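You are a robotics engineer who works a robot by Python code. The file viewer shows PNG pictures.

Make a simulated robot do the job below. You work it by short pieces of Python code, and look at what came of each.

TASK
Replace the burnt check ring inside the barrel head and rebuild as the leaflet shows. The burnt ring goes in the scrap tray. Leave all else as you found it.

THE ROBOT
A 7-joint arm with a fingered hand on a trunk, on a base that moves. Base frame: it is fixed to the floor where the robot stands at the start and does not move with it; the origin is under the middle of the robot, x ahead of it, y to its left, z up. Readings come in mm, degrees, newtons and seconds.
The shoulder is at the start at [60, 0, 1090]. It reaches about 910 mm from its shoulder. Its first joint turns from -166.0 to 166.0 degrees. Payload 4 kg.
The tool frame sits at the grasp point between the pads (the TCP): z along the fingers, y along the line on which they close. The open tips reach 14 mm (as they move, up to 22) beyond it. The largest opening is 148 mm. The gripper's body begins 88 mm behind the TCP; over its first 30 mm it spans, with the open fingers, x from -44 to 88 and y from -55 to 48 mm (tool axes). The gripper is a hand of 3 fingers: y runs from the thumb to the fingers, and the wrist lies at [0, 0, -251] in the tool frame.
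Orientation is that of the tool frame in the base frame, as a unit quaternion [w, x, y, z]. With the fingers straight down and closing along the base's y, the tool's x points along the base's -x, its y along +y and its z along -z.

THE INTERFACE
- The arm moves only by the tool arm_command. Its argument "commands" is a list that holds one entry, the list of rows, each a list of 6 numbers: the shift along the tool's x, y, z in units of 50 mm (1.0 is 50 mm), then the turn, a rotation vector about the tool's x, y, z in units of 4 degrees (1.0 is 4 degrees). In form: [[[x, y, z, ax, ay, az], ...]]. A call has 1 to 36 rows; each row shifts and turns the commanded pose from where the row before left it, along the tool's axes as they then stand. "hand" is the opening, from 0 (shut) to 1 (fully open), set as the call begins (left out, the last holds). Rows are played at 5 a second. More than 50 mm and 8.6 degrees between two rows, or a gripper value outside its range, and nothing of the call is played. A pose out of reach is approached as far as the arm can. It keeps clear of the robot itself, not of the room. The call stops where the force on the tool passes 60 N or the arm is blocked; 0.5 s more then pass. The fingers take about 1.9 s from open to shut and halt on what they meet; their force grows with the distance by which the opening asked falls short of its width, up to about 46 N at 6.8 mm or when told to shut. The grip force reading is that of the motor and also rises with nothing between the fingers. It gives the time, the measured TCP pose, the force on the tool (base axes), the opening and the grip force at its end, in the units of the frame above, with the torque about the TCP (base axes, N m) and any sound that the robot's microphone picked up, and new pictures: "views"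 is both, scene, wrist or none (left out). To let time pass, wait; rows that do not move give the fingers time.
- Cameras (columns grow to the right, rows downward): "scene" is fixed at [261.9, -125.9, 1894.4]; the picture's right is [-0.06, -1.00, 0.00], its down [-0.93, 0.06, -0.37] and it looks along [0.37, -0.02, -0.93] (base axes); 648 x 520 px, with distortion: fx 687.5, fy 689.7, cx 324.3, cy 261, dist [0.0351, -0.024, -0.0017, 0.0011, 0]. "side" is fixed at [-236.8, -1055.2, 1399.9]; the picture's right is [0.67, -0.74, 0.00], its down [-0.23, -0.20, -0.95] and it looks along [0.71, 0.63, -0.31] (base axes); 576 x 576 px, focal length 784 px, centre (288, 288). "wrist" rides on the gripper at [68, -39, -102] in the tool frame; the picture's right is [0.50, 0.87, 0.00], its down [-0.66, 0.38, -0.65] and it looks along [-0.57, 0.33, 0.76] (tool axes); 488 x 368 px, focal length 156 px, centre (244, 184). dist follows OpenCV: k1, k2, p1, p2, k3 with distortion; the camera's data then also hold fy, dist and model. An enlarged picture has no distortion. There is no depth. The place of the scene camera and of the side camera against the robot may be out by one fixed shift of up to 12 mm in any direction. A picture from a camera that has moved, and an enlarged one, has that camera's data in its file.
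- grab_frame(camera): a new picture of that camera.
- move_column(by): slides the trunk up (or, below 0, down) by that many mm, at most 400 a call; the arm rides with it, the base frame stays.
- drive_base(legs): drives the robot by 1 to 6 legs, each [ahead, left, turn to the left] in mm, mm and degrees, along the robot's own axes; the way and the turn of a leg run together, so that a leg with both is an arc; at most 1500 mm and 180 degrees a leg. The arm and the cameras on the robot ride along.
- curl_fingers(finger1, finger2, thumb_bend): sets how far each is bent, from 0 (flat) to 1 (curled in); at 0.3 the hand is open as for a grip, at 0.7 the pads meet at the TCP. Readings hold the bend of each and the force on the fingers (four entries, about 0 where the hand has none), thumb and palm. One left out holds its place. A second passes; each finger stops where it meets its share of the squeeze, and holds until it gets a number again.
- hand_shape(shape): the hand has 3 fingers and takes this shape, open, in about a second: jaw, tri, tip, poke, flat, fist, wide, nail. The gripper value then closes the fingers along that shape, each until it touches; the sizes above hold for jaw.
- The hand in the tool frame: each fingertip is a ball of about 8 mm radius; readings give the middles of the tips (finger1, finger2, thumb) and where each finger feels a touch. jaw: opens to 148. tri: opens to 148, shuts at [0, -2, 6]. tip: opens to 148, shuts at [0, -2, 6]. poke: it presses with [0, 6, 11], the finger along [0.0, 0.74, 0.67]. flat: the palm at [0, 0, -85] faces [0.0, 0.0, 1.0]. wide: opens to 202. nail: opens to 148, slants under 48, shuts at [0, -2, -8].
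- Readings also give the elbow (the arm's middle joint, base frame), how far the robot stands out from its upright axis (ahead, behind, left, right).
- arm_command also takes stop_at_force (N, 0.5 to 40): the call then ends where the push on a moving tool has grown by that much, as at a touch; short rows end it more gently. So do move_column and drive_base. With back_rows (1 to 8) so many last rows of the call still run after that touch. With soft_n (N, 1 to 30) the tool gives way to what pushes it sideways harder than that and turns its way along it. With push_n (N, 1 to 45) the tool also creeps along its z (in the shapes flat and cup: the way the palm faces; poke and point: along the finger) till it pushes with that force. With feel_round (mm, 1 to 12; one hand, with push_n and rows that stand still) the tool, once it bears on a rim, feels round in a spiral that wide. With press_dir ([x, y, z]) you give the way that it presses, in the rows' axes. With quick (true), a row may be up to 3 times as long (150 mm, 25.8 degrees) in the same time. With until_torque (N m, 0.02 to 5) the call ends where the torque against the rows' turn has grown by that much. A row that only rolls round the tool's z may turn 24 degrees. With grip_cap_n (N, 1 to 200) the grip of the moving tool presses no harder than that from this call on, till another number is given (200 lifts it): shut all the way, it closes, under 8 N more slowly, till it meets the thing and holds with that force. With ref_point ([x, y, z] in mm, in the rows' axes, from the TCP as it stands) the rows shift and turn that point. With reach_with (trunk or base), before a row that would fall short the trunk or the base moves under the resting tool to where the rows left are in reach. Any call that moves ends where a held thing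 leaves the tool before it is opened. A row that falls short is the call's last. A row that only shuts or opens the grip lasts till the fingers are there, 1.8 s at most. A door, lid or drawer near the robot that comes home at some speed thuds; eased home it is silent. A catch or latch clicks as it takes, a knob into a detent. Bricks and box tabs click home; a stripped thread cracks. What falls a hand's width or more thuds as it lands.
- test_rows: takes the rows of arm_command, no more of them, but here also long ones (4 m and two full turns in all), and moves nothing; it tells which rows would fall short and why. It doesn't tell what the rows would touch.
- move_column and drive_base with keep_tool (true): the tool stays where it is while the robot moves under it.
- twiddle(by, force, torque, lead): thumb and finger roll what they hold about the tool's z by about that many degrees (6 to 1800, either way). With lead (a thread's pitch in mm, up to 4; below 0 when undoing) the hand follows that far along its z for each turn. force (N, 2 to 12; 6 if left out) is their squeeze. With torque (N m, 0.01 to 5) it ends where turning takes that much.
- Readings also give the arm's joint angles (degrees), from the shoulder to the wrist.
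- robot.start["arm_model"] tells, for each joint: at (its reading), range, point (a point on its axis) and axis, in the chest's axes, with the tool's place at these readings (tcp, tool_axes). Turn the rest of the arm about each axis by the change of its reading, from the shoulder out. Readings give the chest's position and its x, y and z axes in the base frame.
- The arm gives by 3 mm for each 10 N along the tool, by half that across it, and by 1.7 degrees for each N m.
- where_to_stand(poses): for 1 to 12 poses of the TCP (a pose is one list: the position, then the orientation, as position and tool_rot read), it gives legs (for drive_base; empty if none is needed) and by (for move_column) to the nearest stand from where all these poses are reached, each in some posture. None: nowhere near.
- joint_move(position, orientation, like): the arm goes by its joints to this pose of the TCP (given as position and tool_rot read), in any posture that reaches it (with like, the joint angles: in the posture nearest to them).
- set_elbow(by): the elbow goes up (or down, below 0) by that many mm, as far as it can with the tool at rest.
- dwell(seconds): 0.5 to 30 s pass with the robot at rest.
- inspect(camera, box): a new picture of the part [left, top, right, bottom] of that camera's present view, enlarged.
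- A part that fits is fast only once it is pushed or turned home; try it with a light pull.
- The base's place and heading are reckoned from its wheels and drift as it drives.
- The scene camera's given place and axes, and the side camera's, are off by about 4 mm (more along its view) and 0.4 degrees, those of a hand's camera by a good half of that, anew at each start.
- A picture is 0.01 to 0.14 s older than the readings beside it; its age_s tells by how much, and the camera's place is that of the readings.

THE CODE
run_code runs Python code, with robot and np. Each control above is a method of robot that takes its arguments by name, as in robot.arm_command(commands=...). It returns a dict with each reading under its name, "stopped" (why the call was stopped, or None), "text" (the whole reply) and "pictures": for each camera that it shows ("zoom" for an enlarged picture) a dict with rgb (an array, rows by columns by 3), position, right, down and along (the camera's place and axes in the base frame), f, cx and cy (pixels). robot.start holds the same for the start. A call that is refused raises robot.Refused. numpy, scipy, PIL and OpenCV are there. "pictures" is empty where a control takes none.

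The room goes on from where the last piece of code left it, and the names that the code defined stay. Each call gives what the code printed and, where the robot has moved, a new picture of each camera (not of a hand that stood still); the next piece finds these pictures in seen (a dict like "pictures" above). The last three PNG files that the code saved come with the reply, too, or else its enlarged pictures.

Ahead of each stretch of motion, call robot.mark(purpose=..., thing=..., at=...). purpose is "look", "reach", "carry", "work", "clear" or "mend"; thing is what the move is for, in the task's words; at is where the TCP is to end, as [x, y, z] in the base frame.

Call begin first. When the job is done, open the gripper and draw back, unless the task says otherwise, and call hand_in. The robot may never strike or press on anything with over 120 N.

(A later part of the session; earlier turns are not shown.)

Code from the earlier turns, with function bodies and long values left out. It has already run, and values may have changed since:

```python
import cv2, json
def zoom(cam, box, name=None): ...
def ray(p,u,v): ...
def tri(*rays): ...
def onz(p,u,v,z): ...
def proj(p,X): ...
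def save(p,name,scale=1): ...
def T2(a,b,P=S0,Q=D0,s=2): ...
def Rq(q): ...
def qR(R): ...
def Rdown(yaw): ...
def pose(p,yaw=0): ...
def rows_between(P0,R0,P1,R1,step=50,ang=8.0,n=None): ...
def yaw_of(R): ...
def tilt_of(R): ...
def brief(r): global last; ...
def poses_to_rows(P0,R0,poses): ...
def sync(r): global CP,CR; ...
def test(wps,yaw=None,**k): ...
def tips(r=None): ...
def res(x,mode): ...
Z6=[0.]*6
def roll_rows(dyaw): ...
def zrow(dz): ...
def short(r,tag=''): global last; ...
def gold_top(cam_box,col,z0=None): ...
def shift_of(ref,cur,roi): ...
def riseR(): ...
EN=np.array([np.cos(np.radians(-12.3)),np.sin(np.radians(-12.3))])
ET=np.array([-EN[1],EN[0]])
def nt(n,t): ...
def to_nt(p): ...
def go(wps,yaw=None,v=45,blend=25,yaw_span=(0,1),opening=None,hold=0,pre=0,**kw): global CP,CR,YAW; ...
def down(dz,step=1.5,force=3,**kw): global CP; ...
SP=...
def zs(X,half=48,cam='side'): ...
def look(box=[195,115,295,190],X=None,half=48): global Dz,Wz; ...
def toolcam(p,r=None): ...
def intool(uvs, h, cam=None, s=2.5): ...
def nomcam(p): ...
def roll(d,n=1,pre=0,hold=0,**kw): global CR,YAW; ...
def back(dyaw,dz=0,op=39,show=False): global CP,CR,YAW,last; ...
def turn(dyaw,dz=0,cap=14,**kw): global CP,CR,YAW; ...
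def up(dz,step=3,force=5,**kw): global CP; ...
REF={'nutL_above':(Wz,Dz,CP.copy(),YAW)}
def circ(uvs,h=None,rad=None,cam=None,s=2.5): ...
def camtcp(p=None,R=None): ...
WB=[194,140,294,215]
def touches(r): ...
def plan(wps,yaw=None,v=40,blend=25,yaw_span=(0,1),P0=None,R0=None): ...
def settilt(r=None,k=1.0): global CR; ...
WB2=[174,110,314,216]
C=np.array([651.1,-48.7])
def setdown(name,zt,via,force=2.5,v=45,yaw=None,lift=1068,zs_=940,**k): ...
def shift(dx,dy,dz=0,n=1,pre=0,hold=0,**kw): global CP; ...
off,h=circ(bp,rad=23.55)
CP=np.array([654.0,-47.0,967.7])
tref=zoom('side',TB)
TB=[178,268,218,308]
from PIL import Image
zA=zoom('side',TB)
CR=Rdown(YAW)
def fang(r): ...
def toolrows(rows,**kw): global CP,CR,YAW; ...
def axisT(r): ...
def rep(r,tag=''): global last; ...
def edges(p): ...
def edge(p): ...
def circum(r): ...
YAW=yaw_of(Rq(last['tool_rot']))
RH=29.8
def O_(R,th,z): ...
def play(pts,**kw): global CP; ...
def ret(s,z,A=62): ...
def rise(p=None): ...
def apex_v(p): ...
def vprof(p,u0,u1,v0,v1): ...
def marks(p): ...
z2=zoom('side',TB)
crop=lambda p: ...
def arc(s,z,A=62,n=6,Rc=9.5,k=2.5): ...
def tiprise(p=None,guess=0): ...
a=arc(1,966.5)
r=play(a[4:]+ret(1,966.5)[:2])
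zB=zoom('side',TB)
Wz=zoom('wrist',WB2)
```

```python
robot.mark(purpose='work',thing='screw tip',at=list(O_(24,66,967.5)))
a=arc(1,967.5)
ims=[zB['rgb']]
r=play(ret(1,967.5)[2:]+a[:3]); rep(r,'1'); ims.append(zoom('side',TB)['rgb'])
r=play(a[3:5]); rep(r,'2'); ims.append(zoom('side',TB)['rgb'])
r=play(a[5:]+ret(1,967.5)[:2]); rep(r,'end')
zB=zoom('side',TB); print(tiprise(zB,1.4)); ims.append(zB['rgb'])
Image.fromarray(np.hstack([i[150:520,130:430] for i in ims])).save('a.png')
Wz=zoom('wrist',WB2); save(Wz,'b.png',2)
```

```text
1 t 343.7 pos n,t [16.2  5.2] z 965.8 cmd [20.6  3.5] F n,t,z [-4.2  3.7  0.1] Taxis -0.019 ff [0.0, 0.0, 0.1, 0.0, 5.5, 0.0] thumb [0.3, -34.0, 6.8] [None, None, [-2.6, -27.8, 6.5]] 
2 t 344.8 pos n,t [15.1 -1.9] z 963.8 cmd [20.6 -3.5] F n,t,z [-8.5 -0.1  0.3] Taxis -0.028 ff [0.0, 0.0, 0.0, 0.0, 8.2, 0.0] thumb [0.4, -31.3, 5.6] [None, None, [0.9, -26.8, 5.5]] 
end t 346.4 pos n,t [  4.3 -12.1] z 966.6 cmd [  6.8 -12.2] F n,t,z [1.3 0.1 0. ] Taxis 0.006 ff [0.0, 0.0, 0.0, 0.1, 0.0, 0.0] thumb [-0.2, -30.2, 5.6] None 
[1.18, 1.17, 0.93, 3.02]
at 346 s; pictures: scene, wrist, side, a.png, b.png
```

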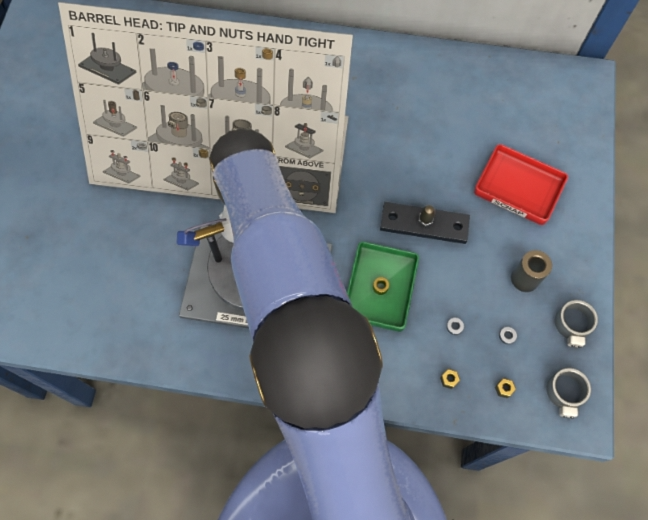

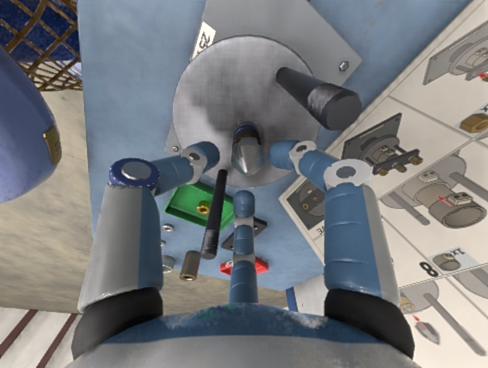

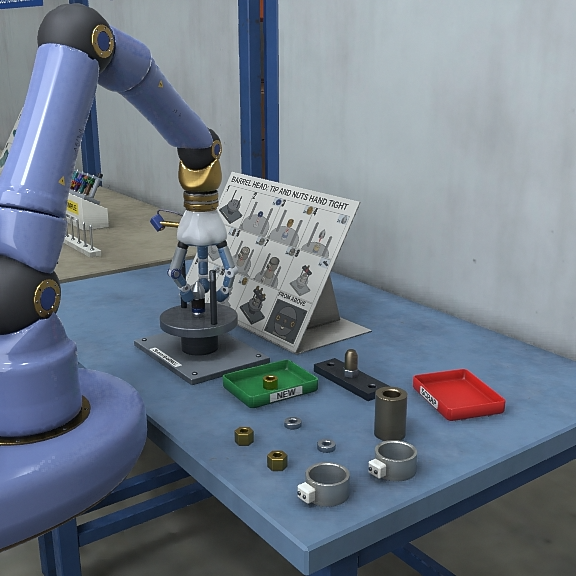

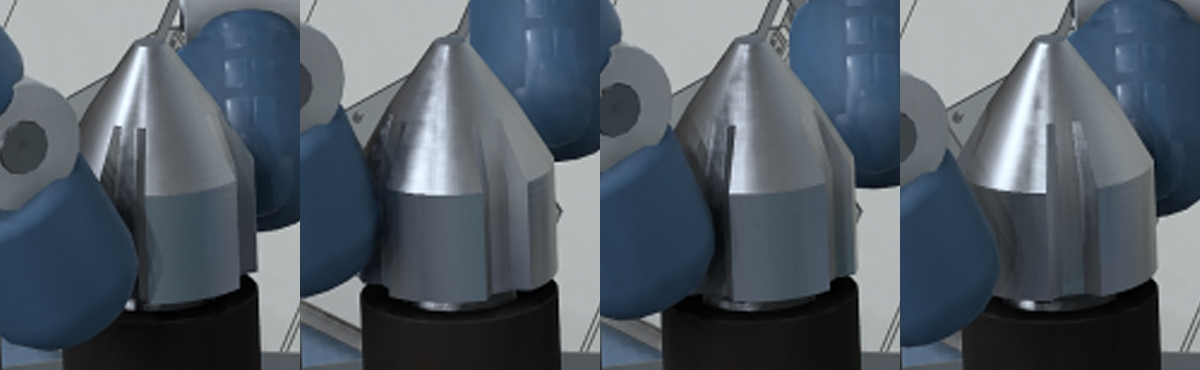

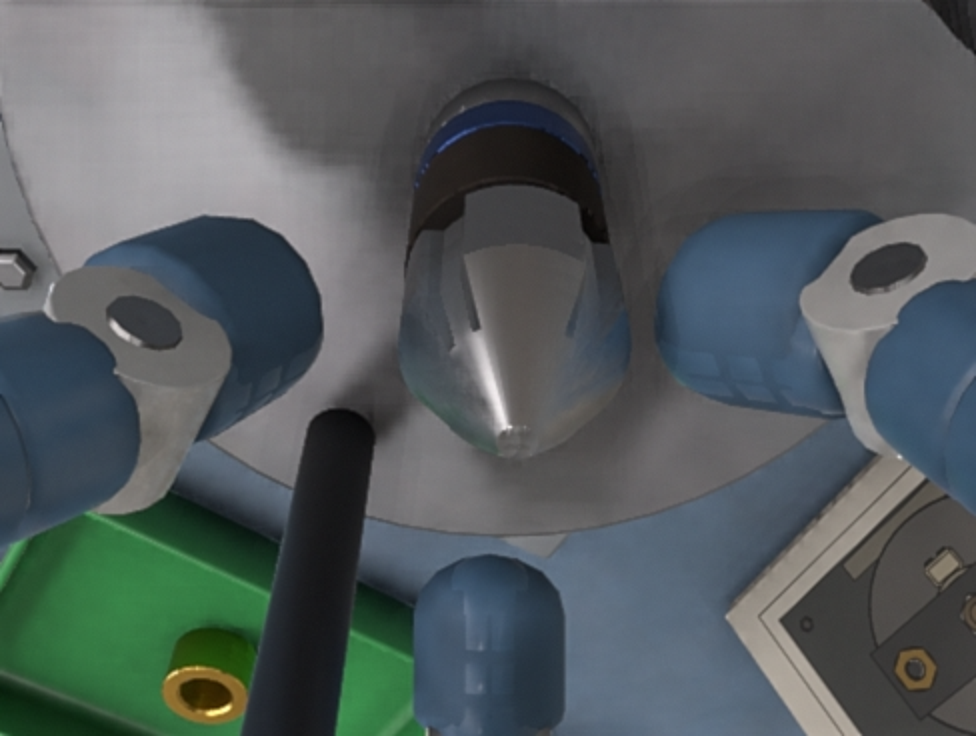

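```python
robot.mark(purpose='work',thing='screw tip',at=list(O_(24,66,968)))
ims=[zB['rgb']]
for i in range(2):
    z_=967.8+0.4*i
    r=play(ret(1,z_)[2:]+arc(1,z_,A=66,n=7)+ret(1,z_,A=66)[:2]); rep(r,'stroke')
    zB=zoom('side',TB); print(tiprise(zB,1.65+0.45*i)); ims.append(zB['rgb'])
    if r['stopped']: break
Image.fromarray(np.hstack([cv2.resize(i[150:520,130:430],None,fx=1.5,fy=1.5,interpolation=cv2.INTER_CUBIC) for i in ims])).save('a.png')
Wz=zoom('wrist',WB2); save(Wz,'b.png',2)
```

```text
stroke t 349.4 pos n,t [  5.8 -11.8] z 965.0 cmd [  6.8 -12.2] F n,t,z [-0.8  0.8  0.5] Taxis -0.005 ff [0.0, 0.1, 0.0, 0.0, 0.0, 0.1] thumb [-0.2, -30.2, 5.6] None 
[1.53, 1.55, 1.59, 1.79]
stroke t 352.3 pos n,t [  6.3 -12.8] z 966.7 cmd [  6.8 -12.2] F n,t,z [-0.9 -0.2  0.3] Taxis -0.012 ff [0.0, 0.0, 0.0, 0.1, 0.0, 0.1] thumb [0.5, -28.6, 4.3] None 
[1.89, 1.97, 2.11, 2.18]
at 352 s; pictures: scene, wrist, side, a.png, b.png
```

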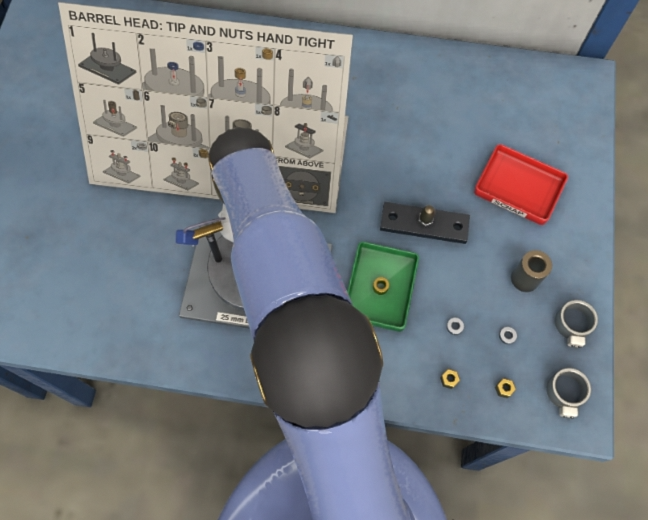

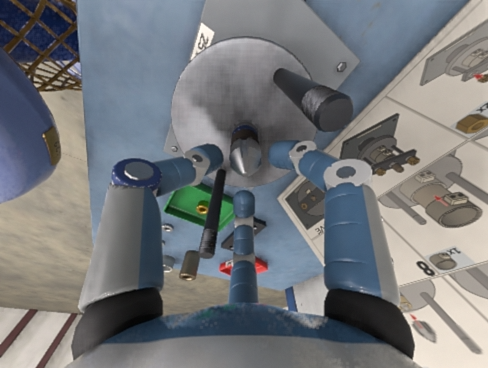

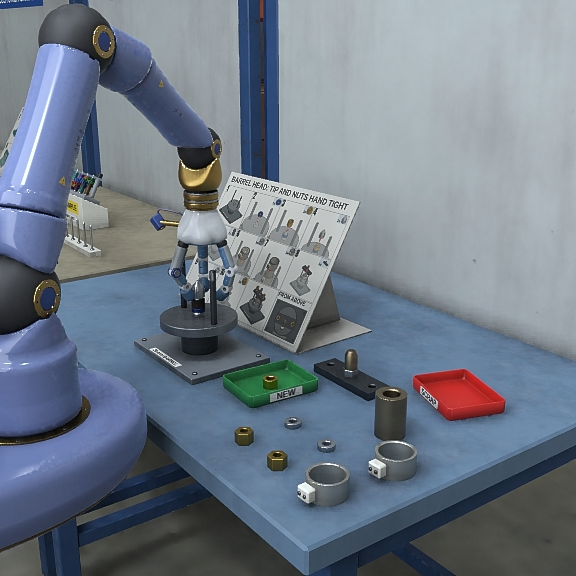

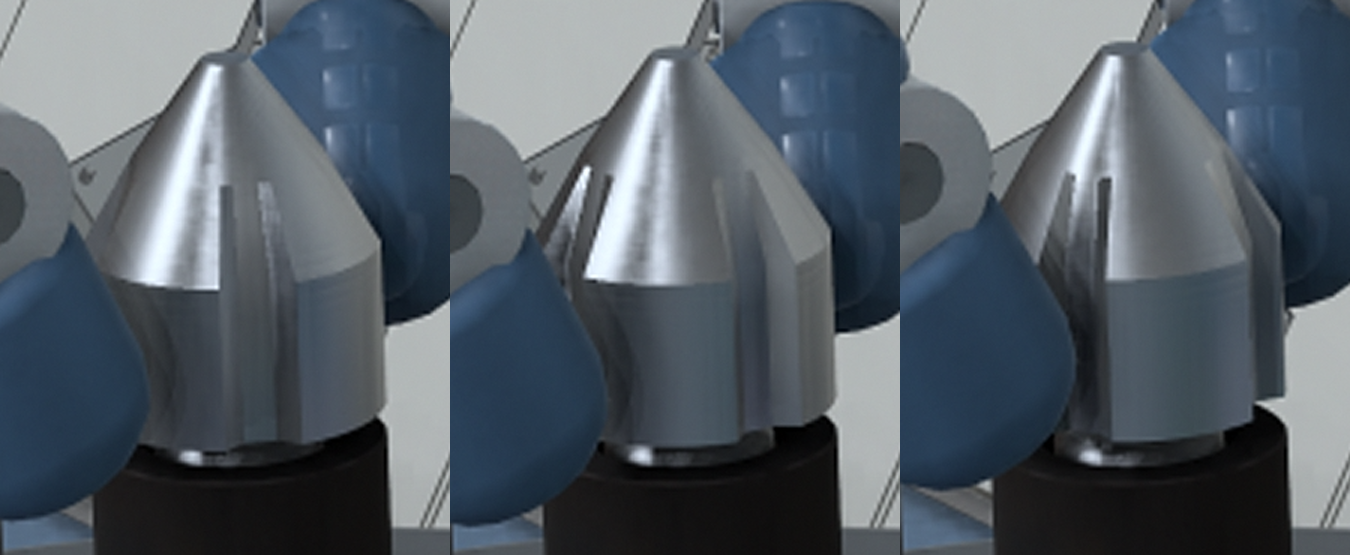

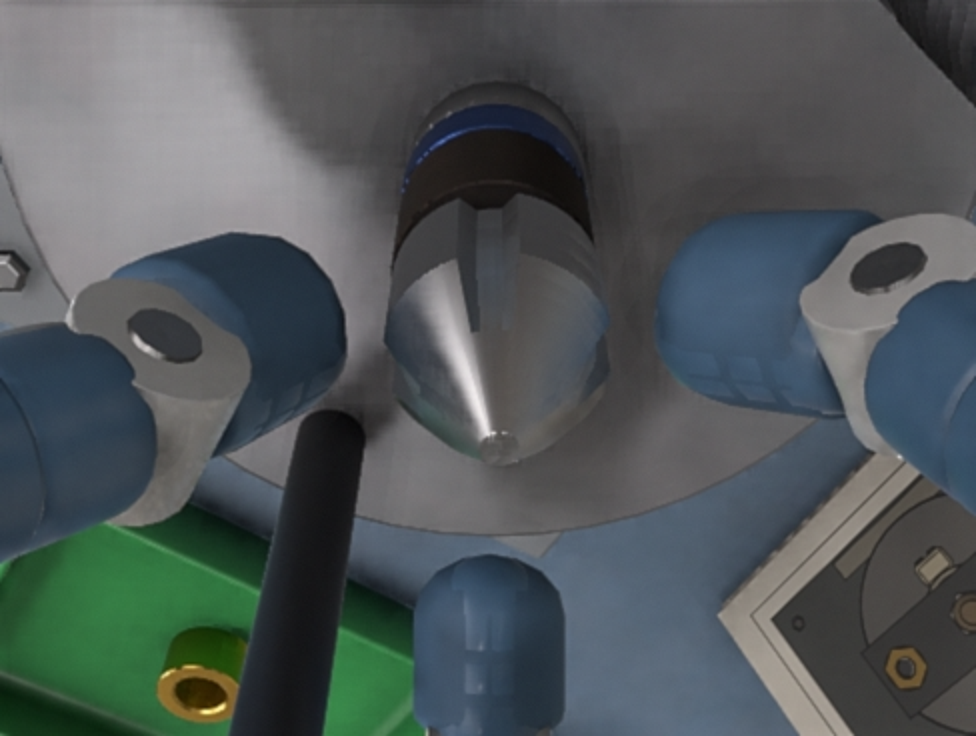

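```python
robot.mark(purpose='work',thing='screw tip',at=[*C,966.5])
z_=968.3
r=play(ret(1,z_)[2:]+arc(1,z_,A=58,n=6)+[O_(24,62,z_),O_(27,28,z_)]); rep(r,'stroke')
r=go([[*C,966.5]],-113.8,opening=35,v=12,hold=1)
zB=zoom('side',TB); print(tiprise(zB,2.4)); ims=[zB['rgb']]
Wz=zoom('wrist',WB); save(Wz,'b.png',2.5); TC=nomcam(Wz)
Image.fromarray(zB['rgb']).save('a.png')
```

```text
stroke t 355.1 pos n,t [  4.8 -15. ] z 966.2 cmd [  6.  -12.7] F n,t,z [-0.8 -0.4  0. ] Taxis -0.064 ff [0.1, 0.0, 0.0, 0.0, 0.1, 0.1] thumb [-0.5, -29.1, 6.1] None 
t 356.2 pos [650.  -48.7 964.1] yaw -113.6 tilt [-0.19  0.29] F [0.4, 0.2, -0.9] T [-0.02, 0.01, 0.03] w 34.0 gf 0.1 ff [0.1, 0.0, 0.0, 0.0, 0.1, 0.1] stop None
   > joints allow a turn about the tool's z of: [180.0, -260.0]
   meas-cmd [-1.1  0.  -2.4] joints [-33.0, 22.8, -5.4, 105.7, 3.1, 51.8, 38.2]
[2.42, 2.23, 1.81, 4.28]
at 356 s; pictures: scene, wrist, side, b.png, a.png
```

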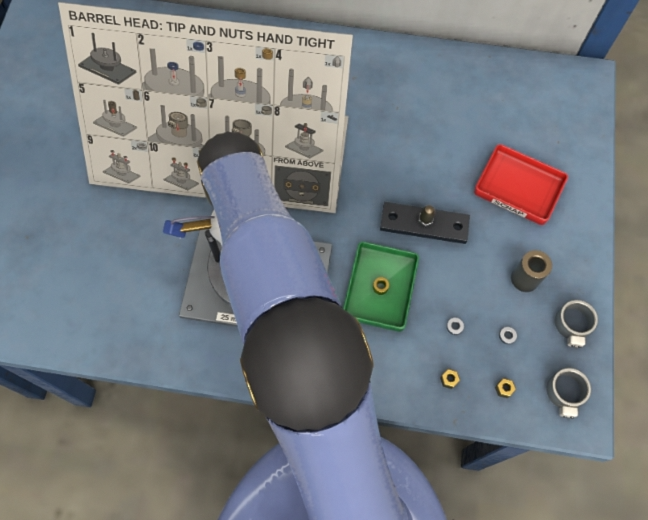

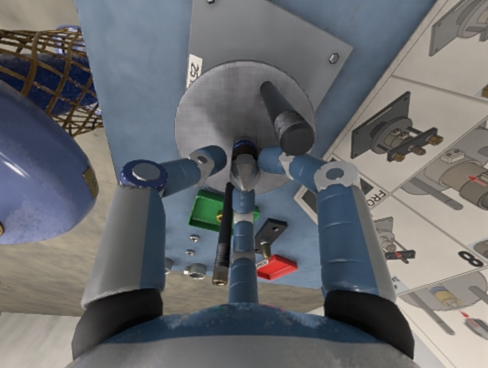

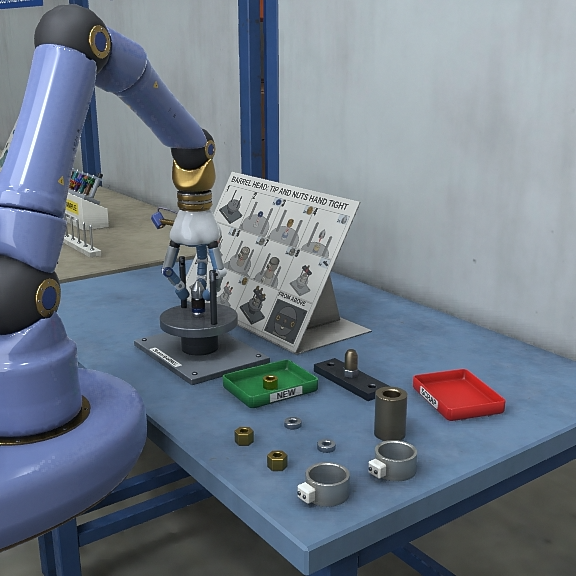

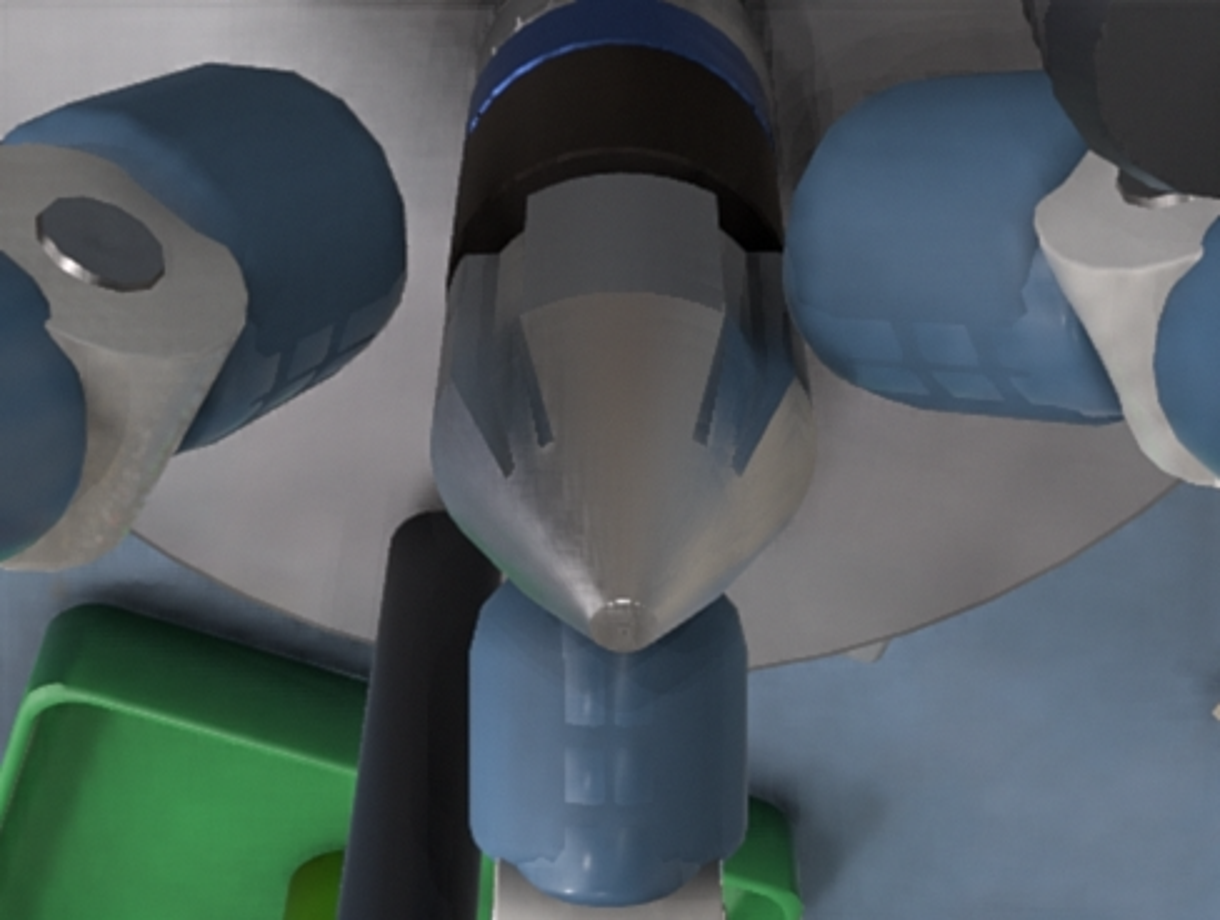

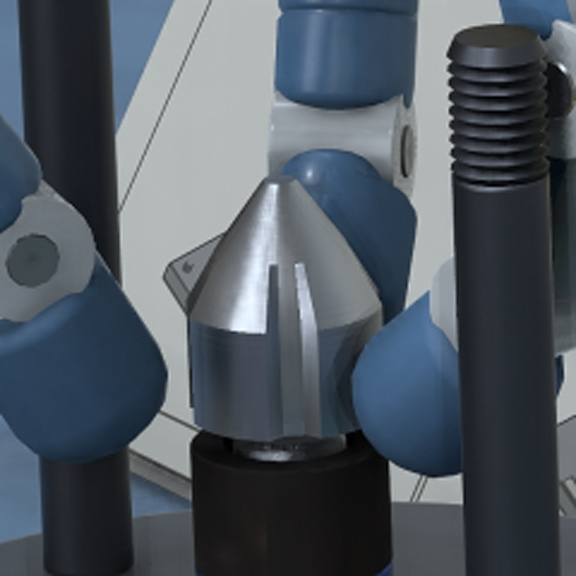

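```python
zR=zB; R0=2.41
def apex(p):
    a=cv2.cvtColor(zR['rgb'],cv2.COLOR_RGB2GRAY).astype(np.float32); b=cv2.cvtColor(p['rgb'],cv2.COLOR_RGB2GRAY).astype(np.float32)
    t=a[176:235,262:296]; mask=np.zeros_like(t); cv2.fillPoly(mask,[np.array([[6,0],[27,0],[33,12],[33,58],[0,58],[0,12]])],1.0)
    y0,x0=110,240
    m=cv2.matchTemplate(b[y0:275,x0:318],t,cv2.TM_SQDIFF,mask=mask); _,_,loc,_=cv2.minMaxLoc(m); x,y=loc; dy=0
    if 0<y<m.shape[0]-1: dy=0.5*(m[y-1,x]-m[y+1,x])/(m[y-1,x]-2*m[y,x]+m[y+1,x])
    return round(R0-(y+dy+y0-176)/7.8,2),round((x+x0-262)/8.15,2),int(np.sqrt(m[y,x]/mask.sum()))
print(apex(zA),apex(z2),apex(zR))
robot.mark(purpose='work',thing='screw tip',at=[*C,968])
h=R0; ims=[]
for i in range(4):
    if i: 
        r=back(-23,-1.4,op=33)
        if r['stopped']: break
    r=robot.arm_command(commands=[[Z6,[0,0,-0.75/50,0,0,-11.5/4],[0,0,-0.75/50,0,0,-11.5/4]]],hand=0.1,grip_cap_n=10)
    if r['stopped']: short(r); sync(r); break
    YAW+=23; CR=Rdown(YAW); CP=CP+[0,0,1.5]; short(r,'turn')
    zB=zoom('side',TB); h2=apex(zB); print('    ',h2); ims.append(zB['rgb'])
    if h2[0]-h>0.4: break
    h=h2[0]
Image.fromarray(np.hstack([i[120:520,130:430] for i in ims])).save('a.png')
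```

```text
code94:8: RuntimeWarning: invalid value encountered in sqrt
  return round(R0-(y+dy+y0-176)/7.8,2),round((x+x0-262)/8.15,2),int(np.sqrt(m[y,x]/mask.sum()))
Traceback (most recent call last):
  File "code94", line 9, in <module>
    print(apex(zA),apex(z2),apex(zR))
                            ~~~~^^^^
  File "code94", line 8, in apex
    return round(R0-(y+dy+y0-176)/7.8,2),round((x+x0-262)/8.15,2),int(np.sqrt(m[y,x]/mask.sum()))
                                                                  ~~~^^^^^^^^^^^^^^^^^^^^^^^^^^^^
ValueError: cannot convert float NaN to integer
at 356 s; pictures: none, as the robot has not moved
```

```python
def apex(p):
    a=cv2.cvtColor(zR['rgb'],cv2.COLOR_RGB2GRAY).astype(np.float32); b=cv2.cvtColor(p['rgb'],cv2.COLOR_RGB2GRAY).astype(np.float32)
    t=a[176:235,262:296]; mask=np.zeros(t.shape,np.float32); cv2.fillPoly(mask,[np.array([[6,0],[27,0],[33,12],[33,58],[0,58],[0,12]])],1.0)
    y0,x0=110,240
    m=cv2.matchTemplate(b[y0:275,x0:318],t,cv2.TM_SQDIFF,mask=mask); _,_,loc,_=cv2.minMaxLoc(m); x,y=loc; dy=0
    if 0<y<m.shape[0]-1: dy=0.5*(m[y-1,x]-m[y+1,x])/(m[y-1,x]-2*m[y,x]+m[y+1,x])
    return round(float(R0-(y+dy+y0-176)/7.8),2),round((x+x0-262)/8.15,2),int(np.sqrt(abs(m[y,x])/mask.sum()))
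t_=[apex(zA),apex(z2),apex(zR)]; print(t_)
assert abs(t_[0][0])<0.3 and abs(t_[1][0]-0.43)<0.3
robot.mark(purpose='work',thing='screw tip',at=[*C,968])
def ustrokes(n,first=False):
    global h,YAW,CR,CP,zB
    ims=[]
    for i in range(n):
        if i or not first: 
            r=back(-23,-1.4,op=33)
            if r['stopped']: break
        r=robot.arm_command(commands=[[Z6,[0,0,-0.75/50,0,0,-11.5/4],[0,0,-0.75/50,0,0,-11.5/4]]],hand=0.1,grip_cap_n=10)
        if r['stopped']: short(r); sync(r); break
        YAW+=23; CR=Rdown(YAW); CP=CP+[0,0,1.5]; short(r,'turn')
        zB=zoom('side',TB); h2=apex(zB); print('    ',h2); ims.append(zB['rgb'])
        d=h2[0]-h; h=h2[0]
        if abs(d)>0.4 or abs(h2[1])>0.4: break
    Image.fromarray(np.hstack([i[120:520,130:430] for i in ims[-6:]])).save('a.png')
h=R0
ustrokes(4,True)
```

```text
[(0.08, -0.12, 20), (0.56, 0.0, 20), (2.41, 0.0, 0)]
turn t 357.9 [650. -50. 965.] yaw -90.5 F [2.8, 1.2, 0.1] T [-0.03, -0.02, -0.04] w 21.9 gf 9.4 ff [9.1, 6.8, 0.1, 0.0, 5.2, 0.1]  
     (2.58, -0.25, 21)
turn t 360.3 [649.5 -48.8 964.9] yaw -90.5 F [2.5, -0.3, -5.6] T [-0.01, 0.01, -0.04] w 21.7 gf 10.0 ff [7.1, 7.8, 0.0, 0.0, 4.8, 0.1]  
     (2.65, -0.25, 21)
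turn t 362.9 [649.4 -48.8 964.9] yaw -90.6 F [1.4, -3.2, -3.0] T [-0.04, 0.0, -0.05] w 21.9 gf 9.7 ff [7.4, 8.3, 0.0, 0.0, 5.4, 0.0]  
     (2.71, -0.25, 22)
turn t 365.3 [649.7 -48.8 965.1] yaw -90.3 F [1.0, -2.3, -3.9] T [0.02, 0.02, -0.02] w 20.5 gf 10.5 ff [6.7, 7.2, 0.1, 0.1, 6.2, 0.0]  
     (2.77, -0.12, 19)
at 365 s; pictures: scene, wrist, side, a.png
```

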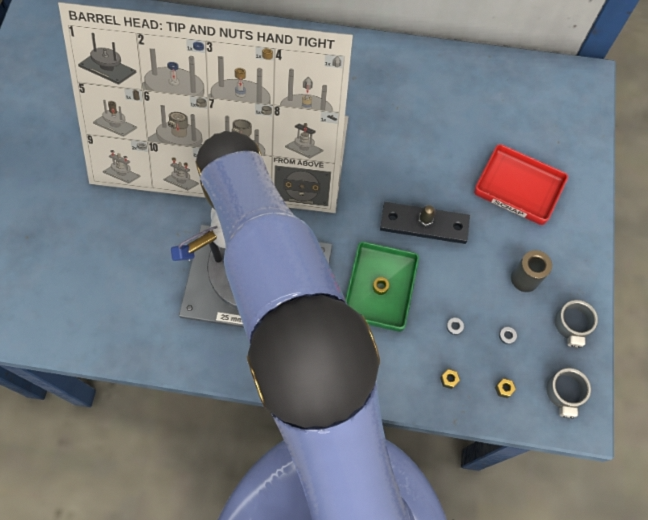

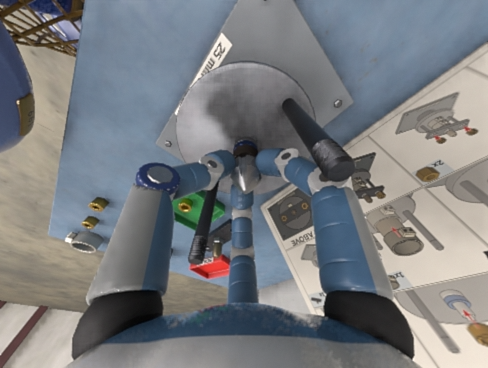

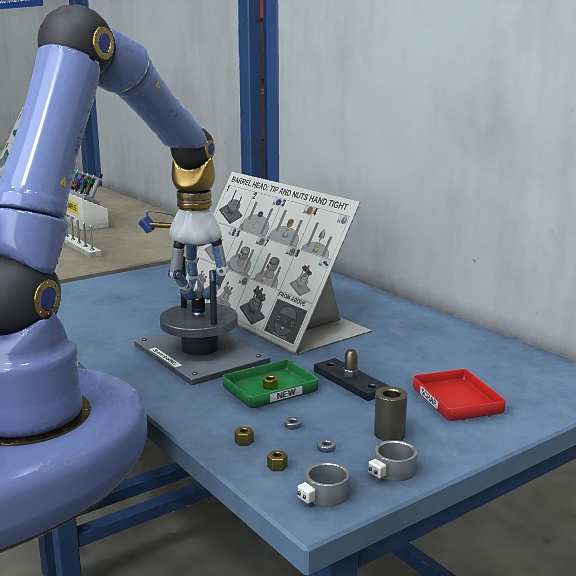

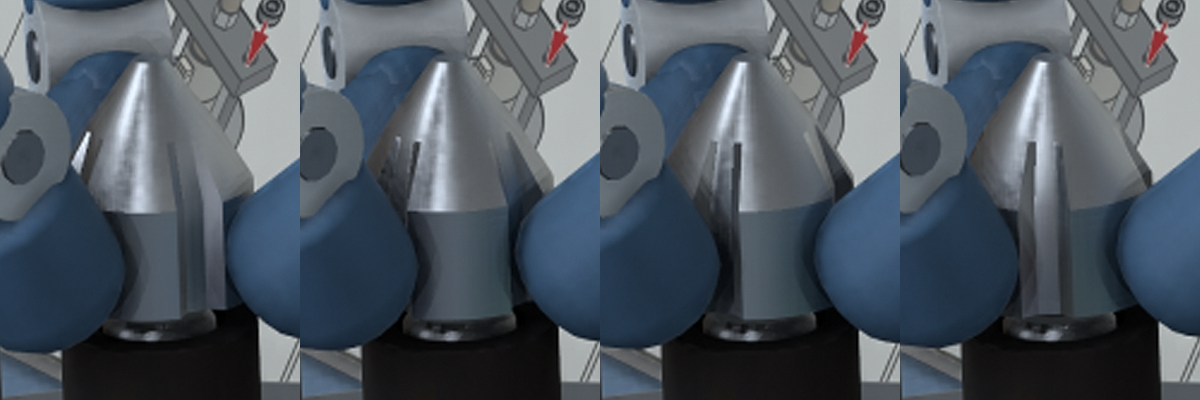

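```python
robot.mark(purpose='work',thing='screw tip',at=[*C,969.5])
ustrokes(17)
print(CP,YAW)
```

```text
turn t 367.8 [649.1 -48.6 966.7] yaw -90.6 F [2.4, -0.7, -0.7] T [0.0, -0.03, -0.02] w 22.8 gf 9.9 ff [7.6, 8.2, 0.0, 0.0, 5.0, 0.0]  
     (2.83, -0.25, 20)
turn t 370.4 [648.7 -48.5 965.7] yaw -90.6 F [2.4, 1.7, 0.2] T [0.01, -0.03, -0.01] w 20.8 gf 8.6 ff [6.1, 5.7, 0.0, 0.1, 3.5, 0.0]  
     (2.9, -0.25, 21)
turn t 372.9 [650.9 -49.4 965.3] yaw -90.3 F [0.1, 0.1, -2.4] T [-0.01, 0.05, -0.02] w 21.7 gf 10.0 ff [7.1, 7.6, 0.0, 0.0, 5.4, 0.1]  
     (2.97, -0.25, 21)
turn t 375.6 [649.3 -48.8 965.1] yaw -90.5 F [2.8, -1.3, 0.0] T [0.0, -0.01, -0.05] w 21.6 gf 10.0 ff [8.9, 8.6, 0.0, 0.0, 5.6, 0.0]  
     (3.02, -0.25, 24)
turn t 378.0 [649.4 -50.5 965.1] yaw -90.5 F [3.2, -0.4, -2.8] T [0.01, 0.01, 0.0] w 21.8 gf 9.8 ff [8.3, 6.4, 0.0, 0.0, 5.1, 0.0]  
     (3.09, -0.12, 19)
turn t 380.6 [650.7 -50.3 965.9] yaw -90.6 F [1.2, -0.9, -3.6] T [-0.04, -0.02, -0.01] w 22.4 gf 10.2 ff [6.1, 6.0, 0.1, 0.0, 4.7, 0.1]  
     (3.12, -0.25, 22)
turn t 383.2 [649.9 -49.8 965.6] yaw -90.5 F [-0.3, -1.0, -2.7] T [-0.04, 0.01, -0.05] w 22.1 gf 8.9 ff [6.3, 6.6, 0.0, 0.0, 5.8, 0.0]  
     (3.19, -0.25, 20)
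turn t 385.9 [651.1 -47.8 966. ] yaw -90.5 F [-0.5, -1.9, -3.2] T [-0.01, 0.01, -0.04] w 21.4 gf 10.1 ff [6.7, 7.2, 0.0, 0.0, 6.1, 0.0]  
     (3.25, -0.25, 20)
turn t 388.6 [648.7 -49.  966.9] yaw -90.3 F [2.7, -0.5, -4.5] T [-0.01, -0.04, -0.04] w 21.6 gf 10.4 ff [7.8, 6.5, 0.1, 0.0, 4.7, 0.0]  
     (3.33, -0.25, 22)
turn t 391.3 [650.  -48.6 966.7] yaw -90.5 F [2.2, 0.4, -2.0] T [0.01, 0.04, -0.03] w 21.6 gf 9.7 ff [7.2, 6.6, 0.0, 0.0, 4.5, 0.0]  
     (3.43, -0.12, 22)
turn t 393.9 [648.6 -49.6 967. ] yaw -90.4 F [3.1, -1.2, -1.3] T [0.0, -0.01, -0.04] w 21.7 gf 10.0 ff [6.3, 5.6, 0.0, 0.1, 4.3, 0.0]  
     (3.47, -0.25, 20)
turn t 396.5 [649.4 -49.7 968.3] yaw -90.5 F [0.9, -3.0, -3.9] T [-0.02, -0.01, -0.01] w 23.3 gf 10.0 ff [5.6, 6.6, 0.0, 0.1, 4.0, 0.0]  
     (3.55, -0.25, 22)
turn t 399.1 [649.6 -49.4 968.3] yaw -90.3 F [2.7, 0.5, -2.0] T [-0.04, -0.02, -0.03] w 23.0 gf 10.0 ff [7.3, 8.1, 0.0, 0.0, 4.7, 0.0]  
     (3.61, -0.25, 21)
turn t 401.6 [648.9 -48.7 967.4] yaw -90.7 F [0.9, -1.6, -3.0] T [-0.02, 0.0, -0.05] w 21.5 gf 9.4 ff [7.4, 6.6, 0.0, 0.0, 5.4, 0.0]  
     (3.64, -0.25, 22)
turn t 405.0 [649.6 -48.8 967.6] yaw -90.5 F [2.0, -0.7, -4.1] T [0.04, 0.0, -0.03] w 21.3 gf 10.1 ff [8.1, 8.3, 0.0, 0.0, 5.3, 0.1]  
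     (3.73, -0.25, 22)
turn t 407.6 [649.5 -49.2 967.8] yaw -90.5 F [1.0, -0.8, -1.5] T [-0.04, -0.06, 0.0] w 22.3 gf 8.4 ff [5.8, 5.1, 0.0, 0.0, 4.1, 0.1]  
     (3.77, -0.25, 21)
turn t 410.2 [650.1 -47.8 969.5] yaw -90.3 F [-0.2, -0.1, 0.6] T [0.02, -0.02, -0.03] w 20.9 gf 7.3 ff [8.2, 6.9, 0.0, 0.0, 6.0, 0.1]  
     (5.9, -1.96, 20)
[651.1 -48.7 970. ] -90.8
at 410 s; pictures: scene, wrist, side, a.png
```

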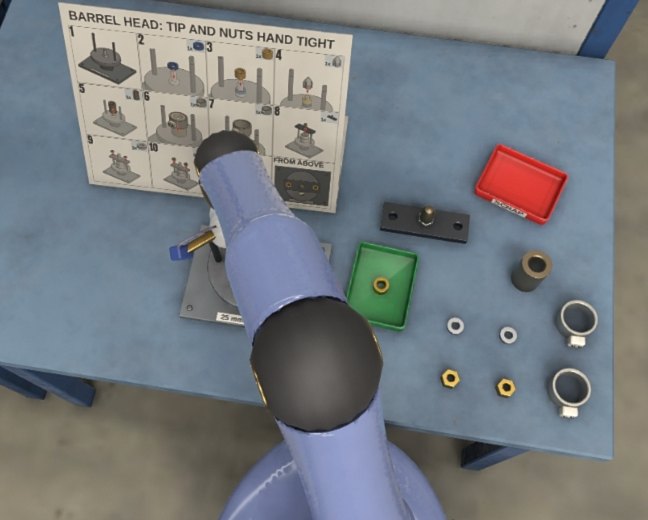

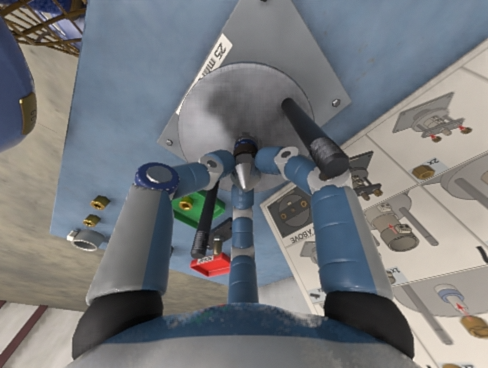

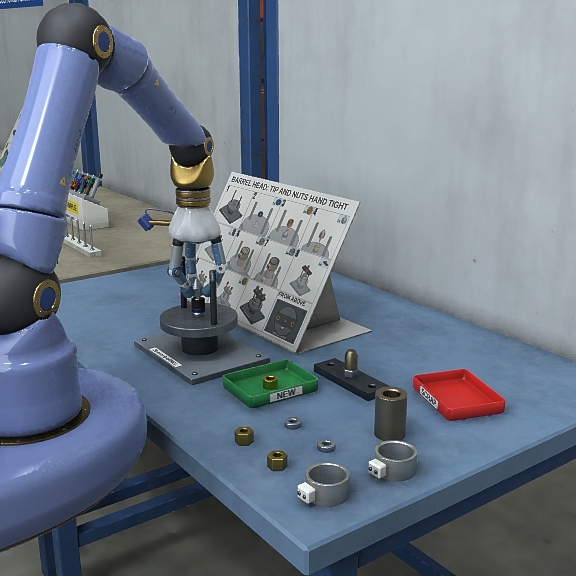

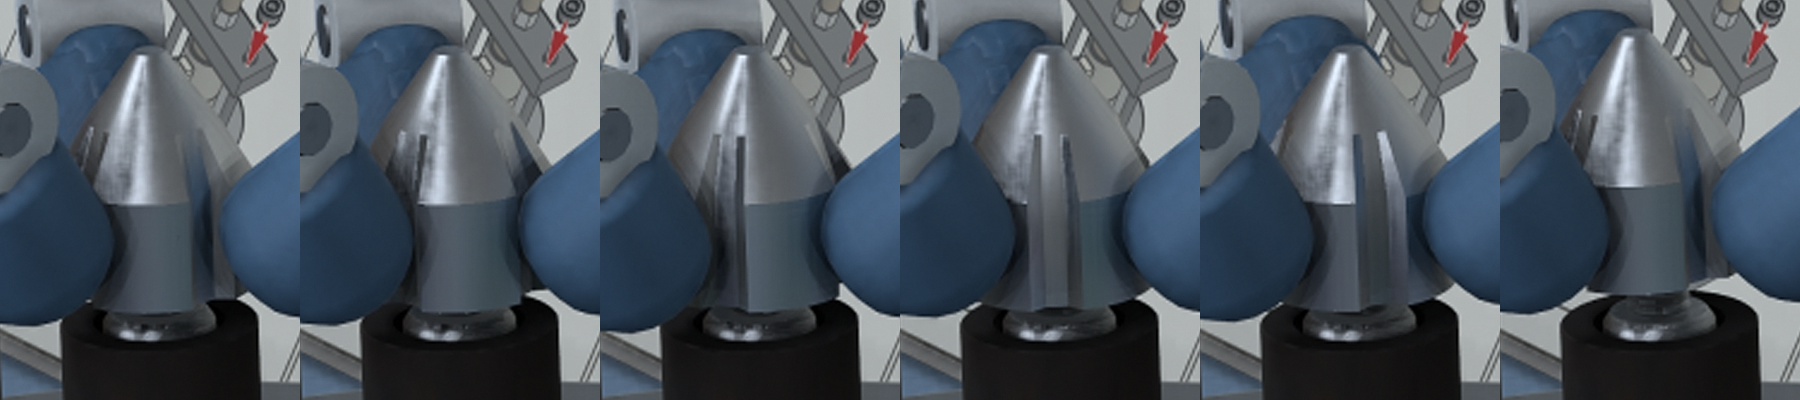

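```python
Wz=zoom('wrist',WB); REF['tip_free']=(Wz,zoom('side',TB),CP.copy(),YAW); save(Wz,'c.png',2.5)
s=SP['tip']; print(s)
robot.mark(purpose='carry',thing='screw tip',at=[*s,854])
r=go([[*C,985]],-96,v=7)
if not r['stopped']:
    r=go([[*C,1045],[645,-170,1040],[*s,930],[*s,864]],-102.6,v=42,blend=28,yaw_span=(0,0.15))
look(WB,X=[*s,855],half=32)
```

```text
[ 639.39 -376.86]
t 411.5 pos [649.5 -48.4 986.1] yaw -95.9 tilt [-0.24  0.09] F [0.3, 0.7, -0.6] T [0.04, 0.01, 0.01] w 21.3 gf 10.0 ff [9.3, 8.4, 0.1, 0.0, 6.3, 0.0] stop None
   > touch: [[12.2, 7.8, 6.2], [-10.2, 7.7, 4.1], [1.0, -9.6, 5.2]]
   > joints allow a turn about the tool's z of: [200.0, -250.0]
   meas-cmd [-1.6  0.3  1.1] joints [-30.4, 20.9, -1.9, 104.2, 1.0, 55.1, 22.5]
t 415.0 pos [ 637.8 -376.6  862.6] yaw -102.2 tilt [-0.13  0.34] F [-0.1, -0.4, -1.1] T [0.01, -0.02, 0.0] w 21.4 gf 10.4 ff [9.8, 8.9, 0.0, 0.1, 5.1, 0.1] stop None
   > touch: [[10.7, 8.3, 5.7], [-9.9, 7.2, 4.1], [1.0, -9.3, 5.2]]
   > joints allow a turn about the tool's z of: [230.0, -210.0]
   meas-cmd [-1.59  0.26 -1.4 ] joints [4.7, 35.8, -12.4, 106.7, 11.8, 38.8, -23.3]
at 415 s; pictures: scene, wrist, side, c.png, a.png, b.png
```

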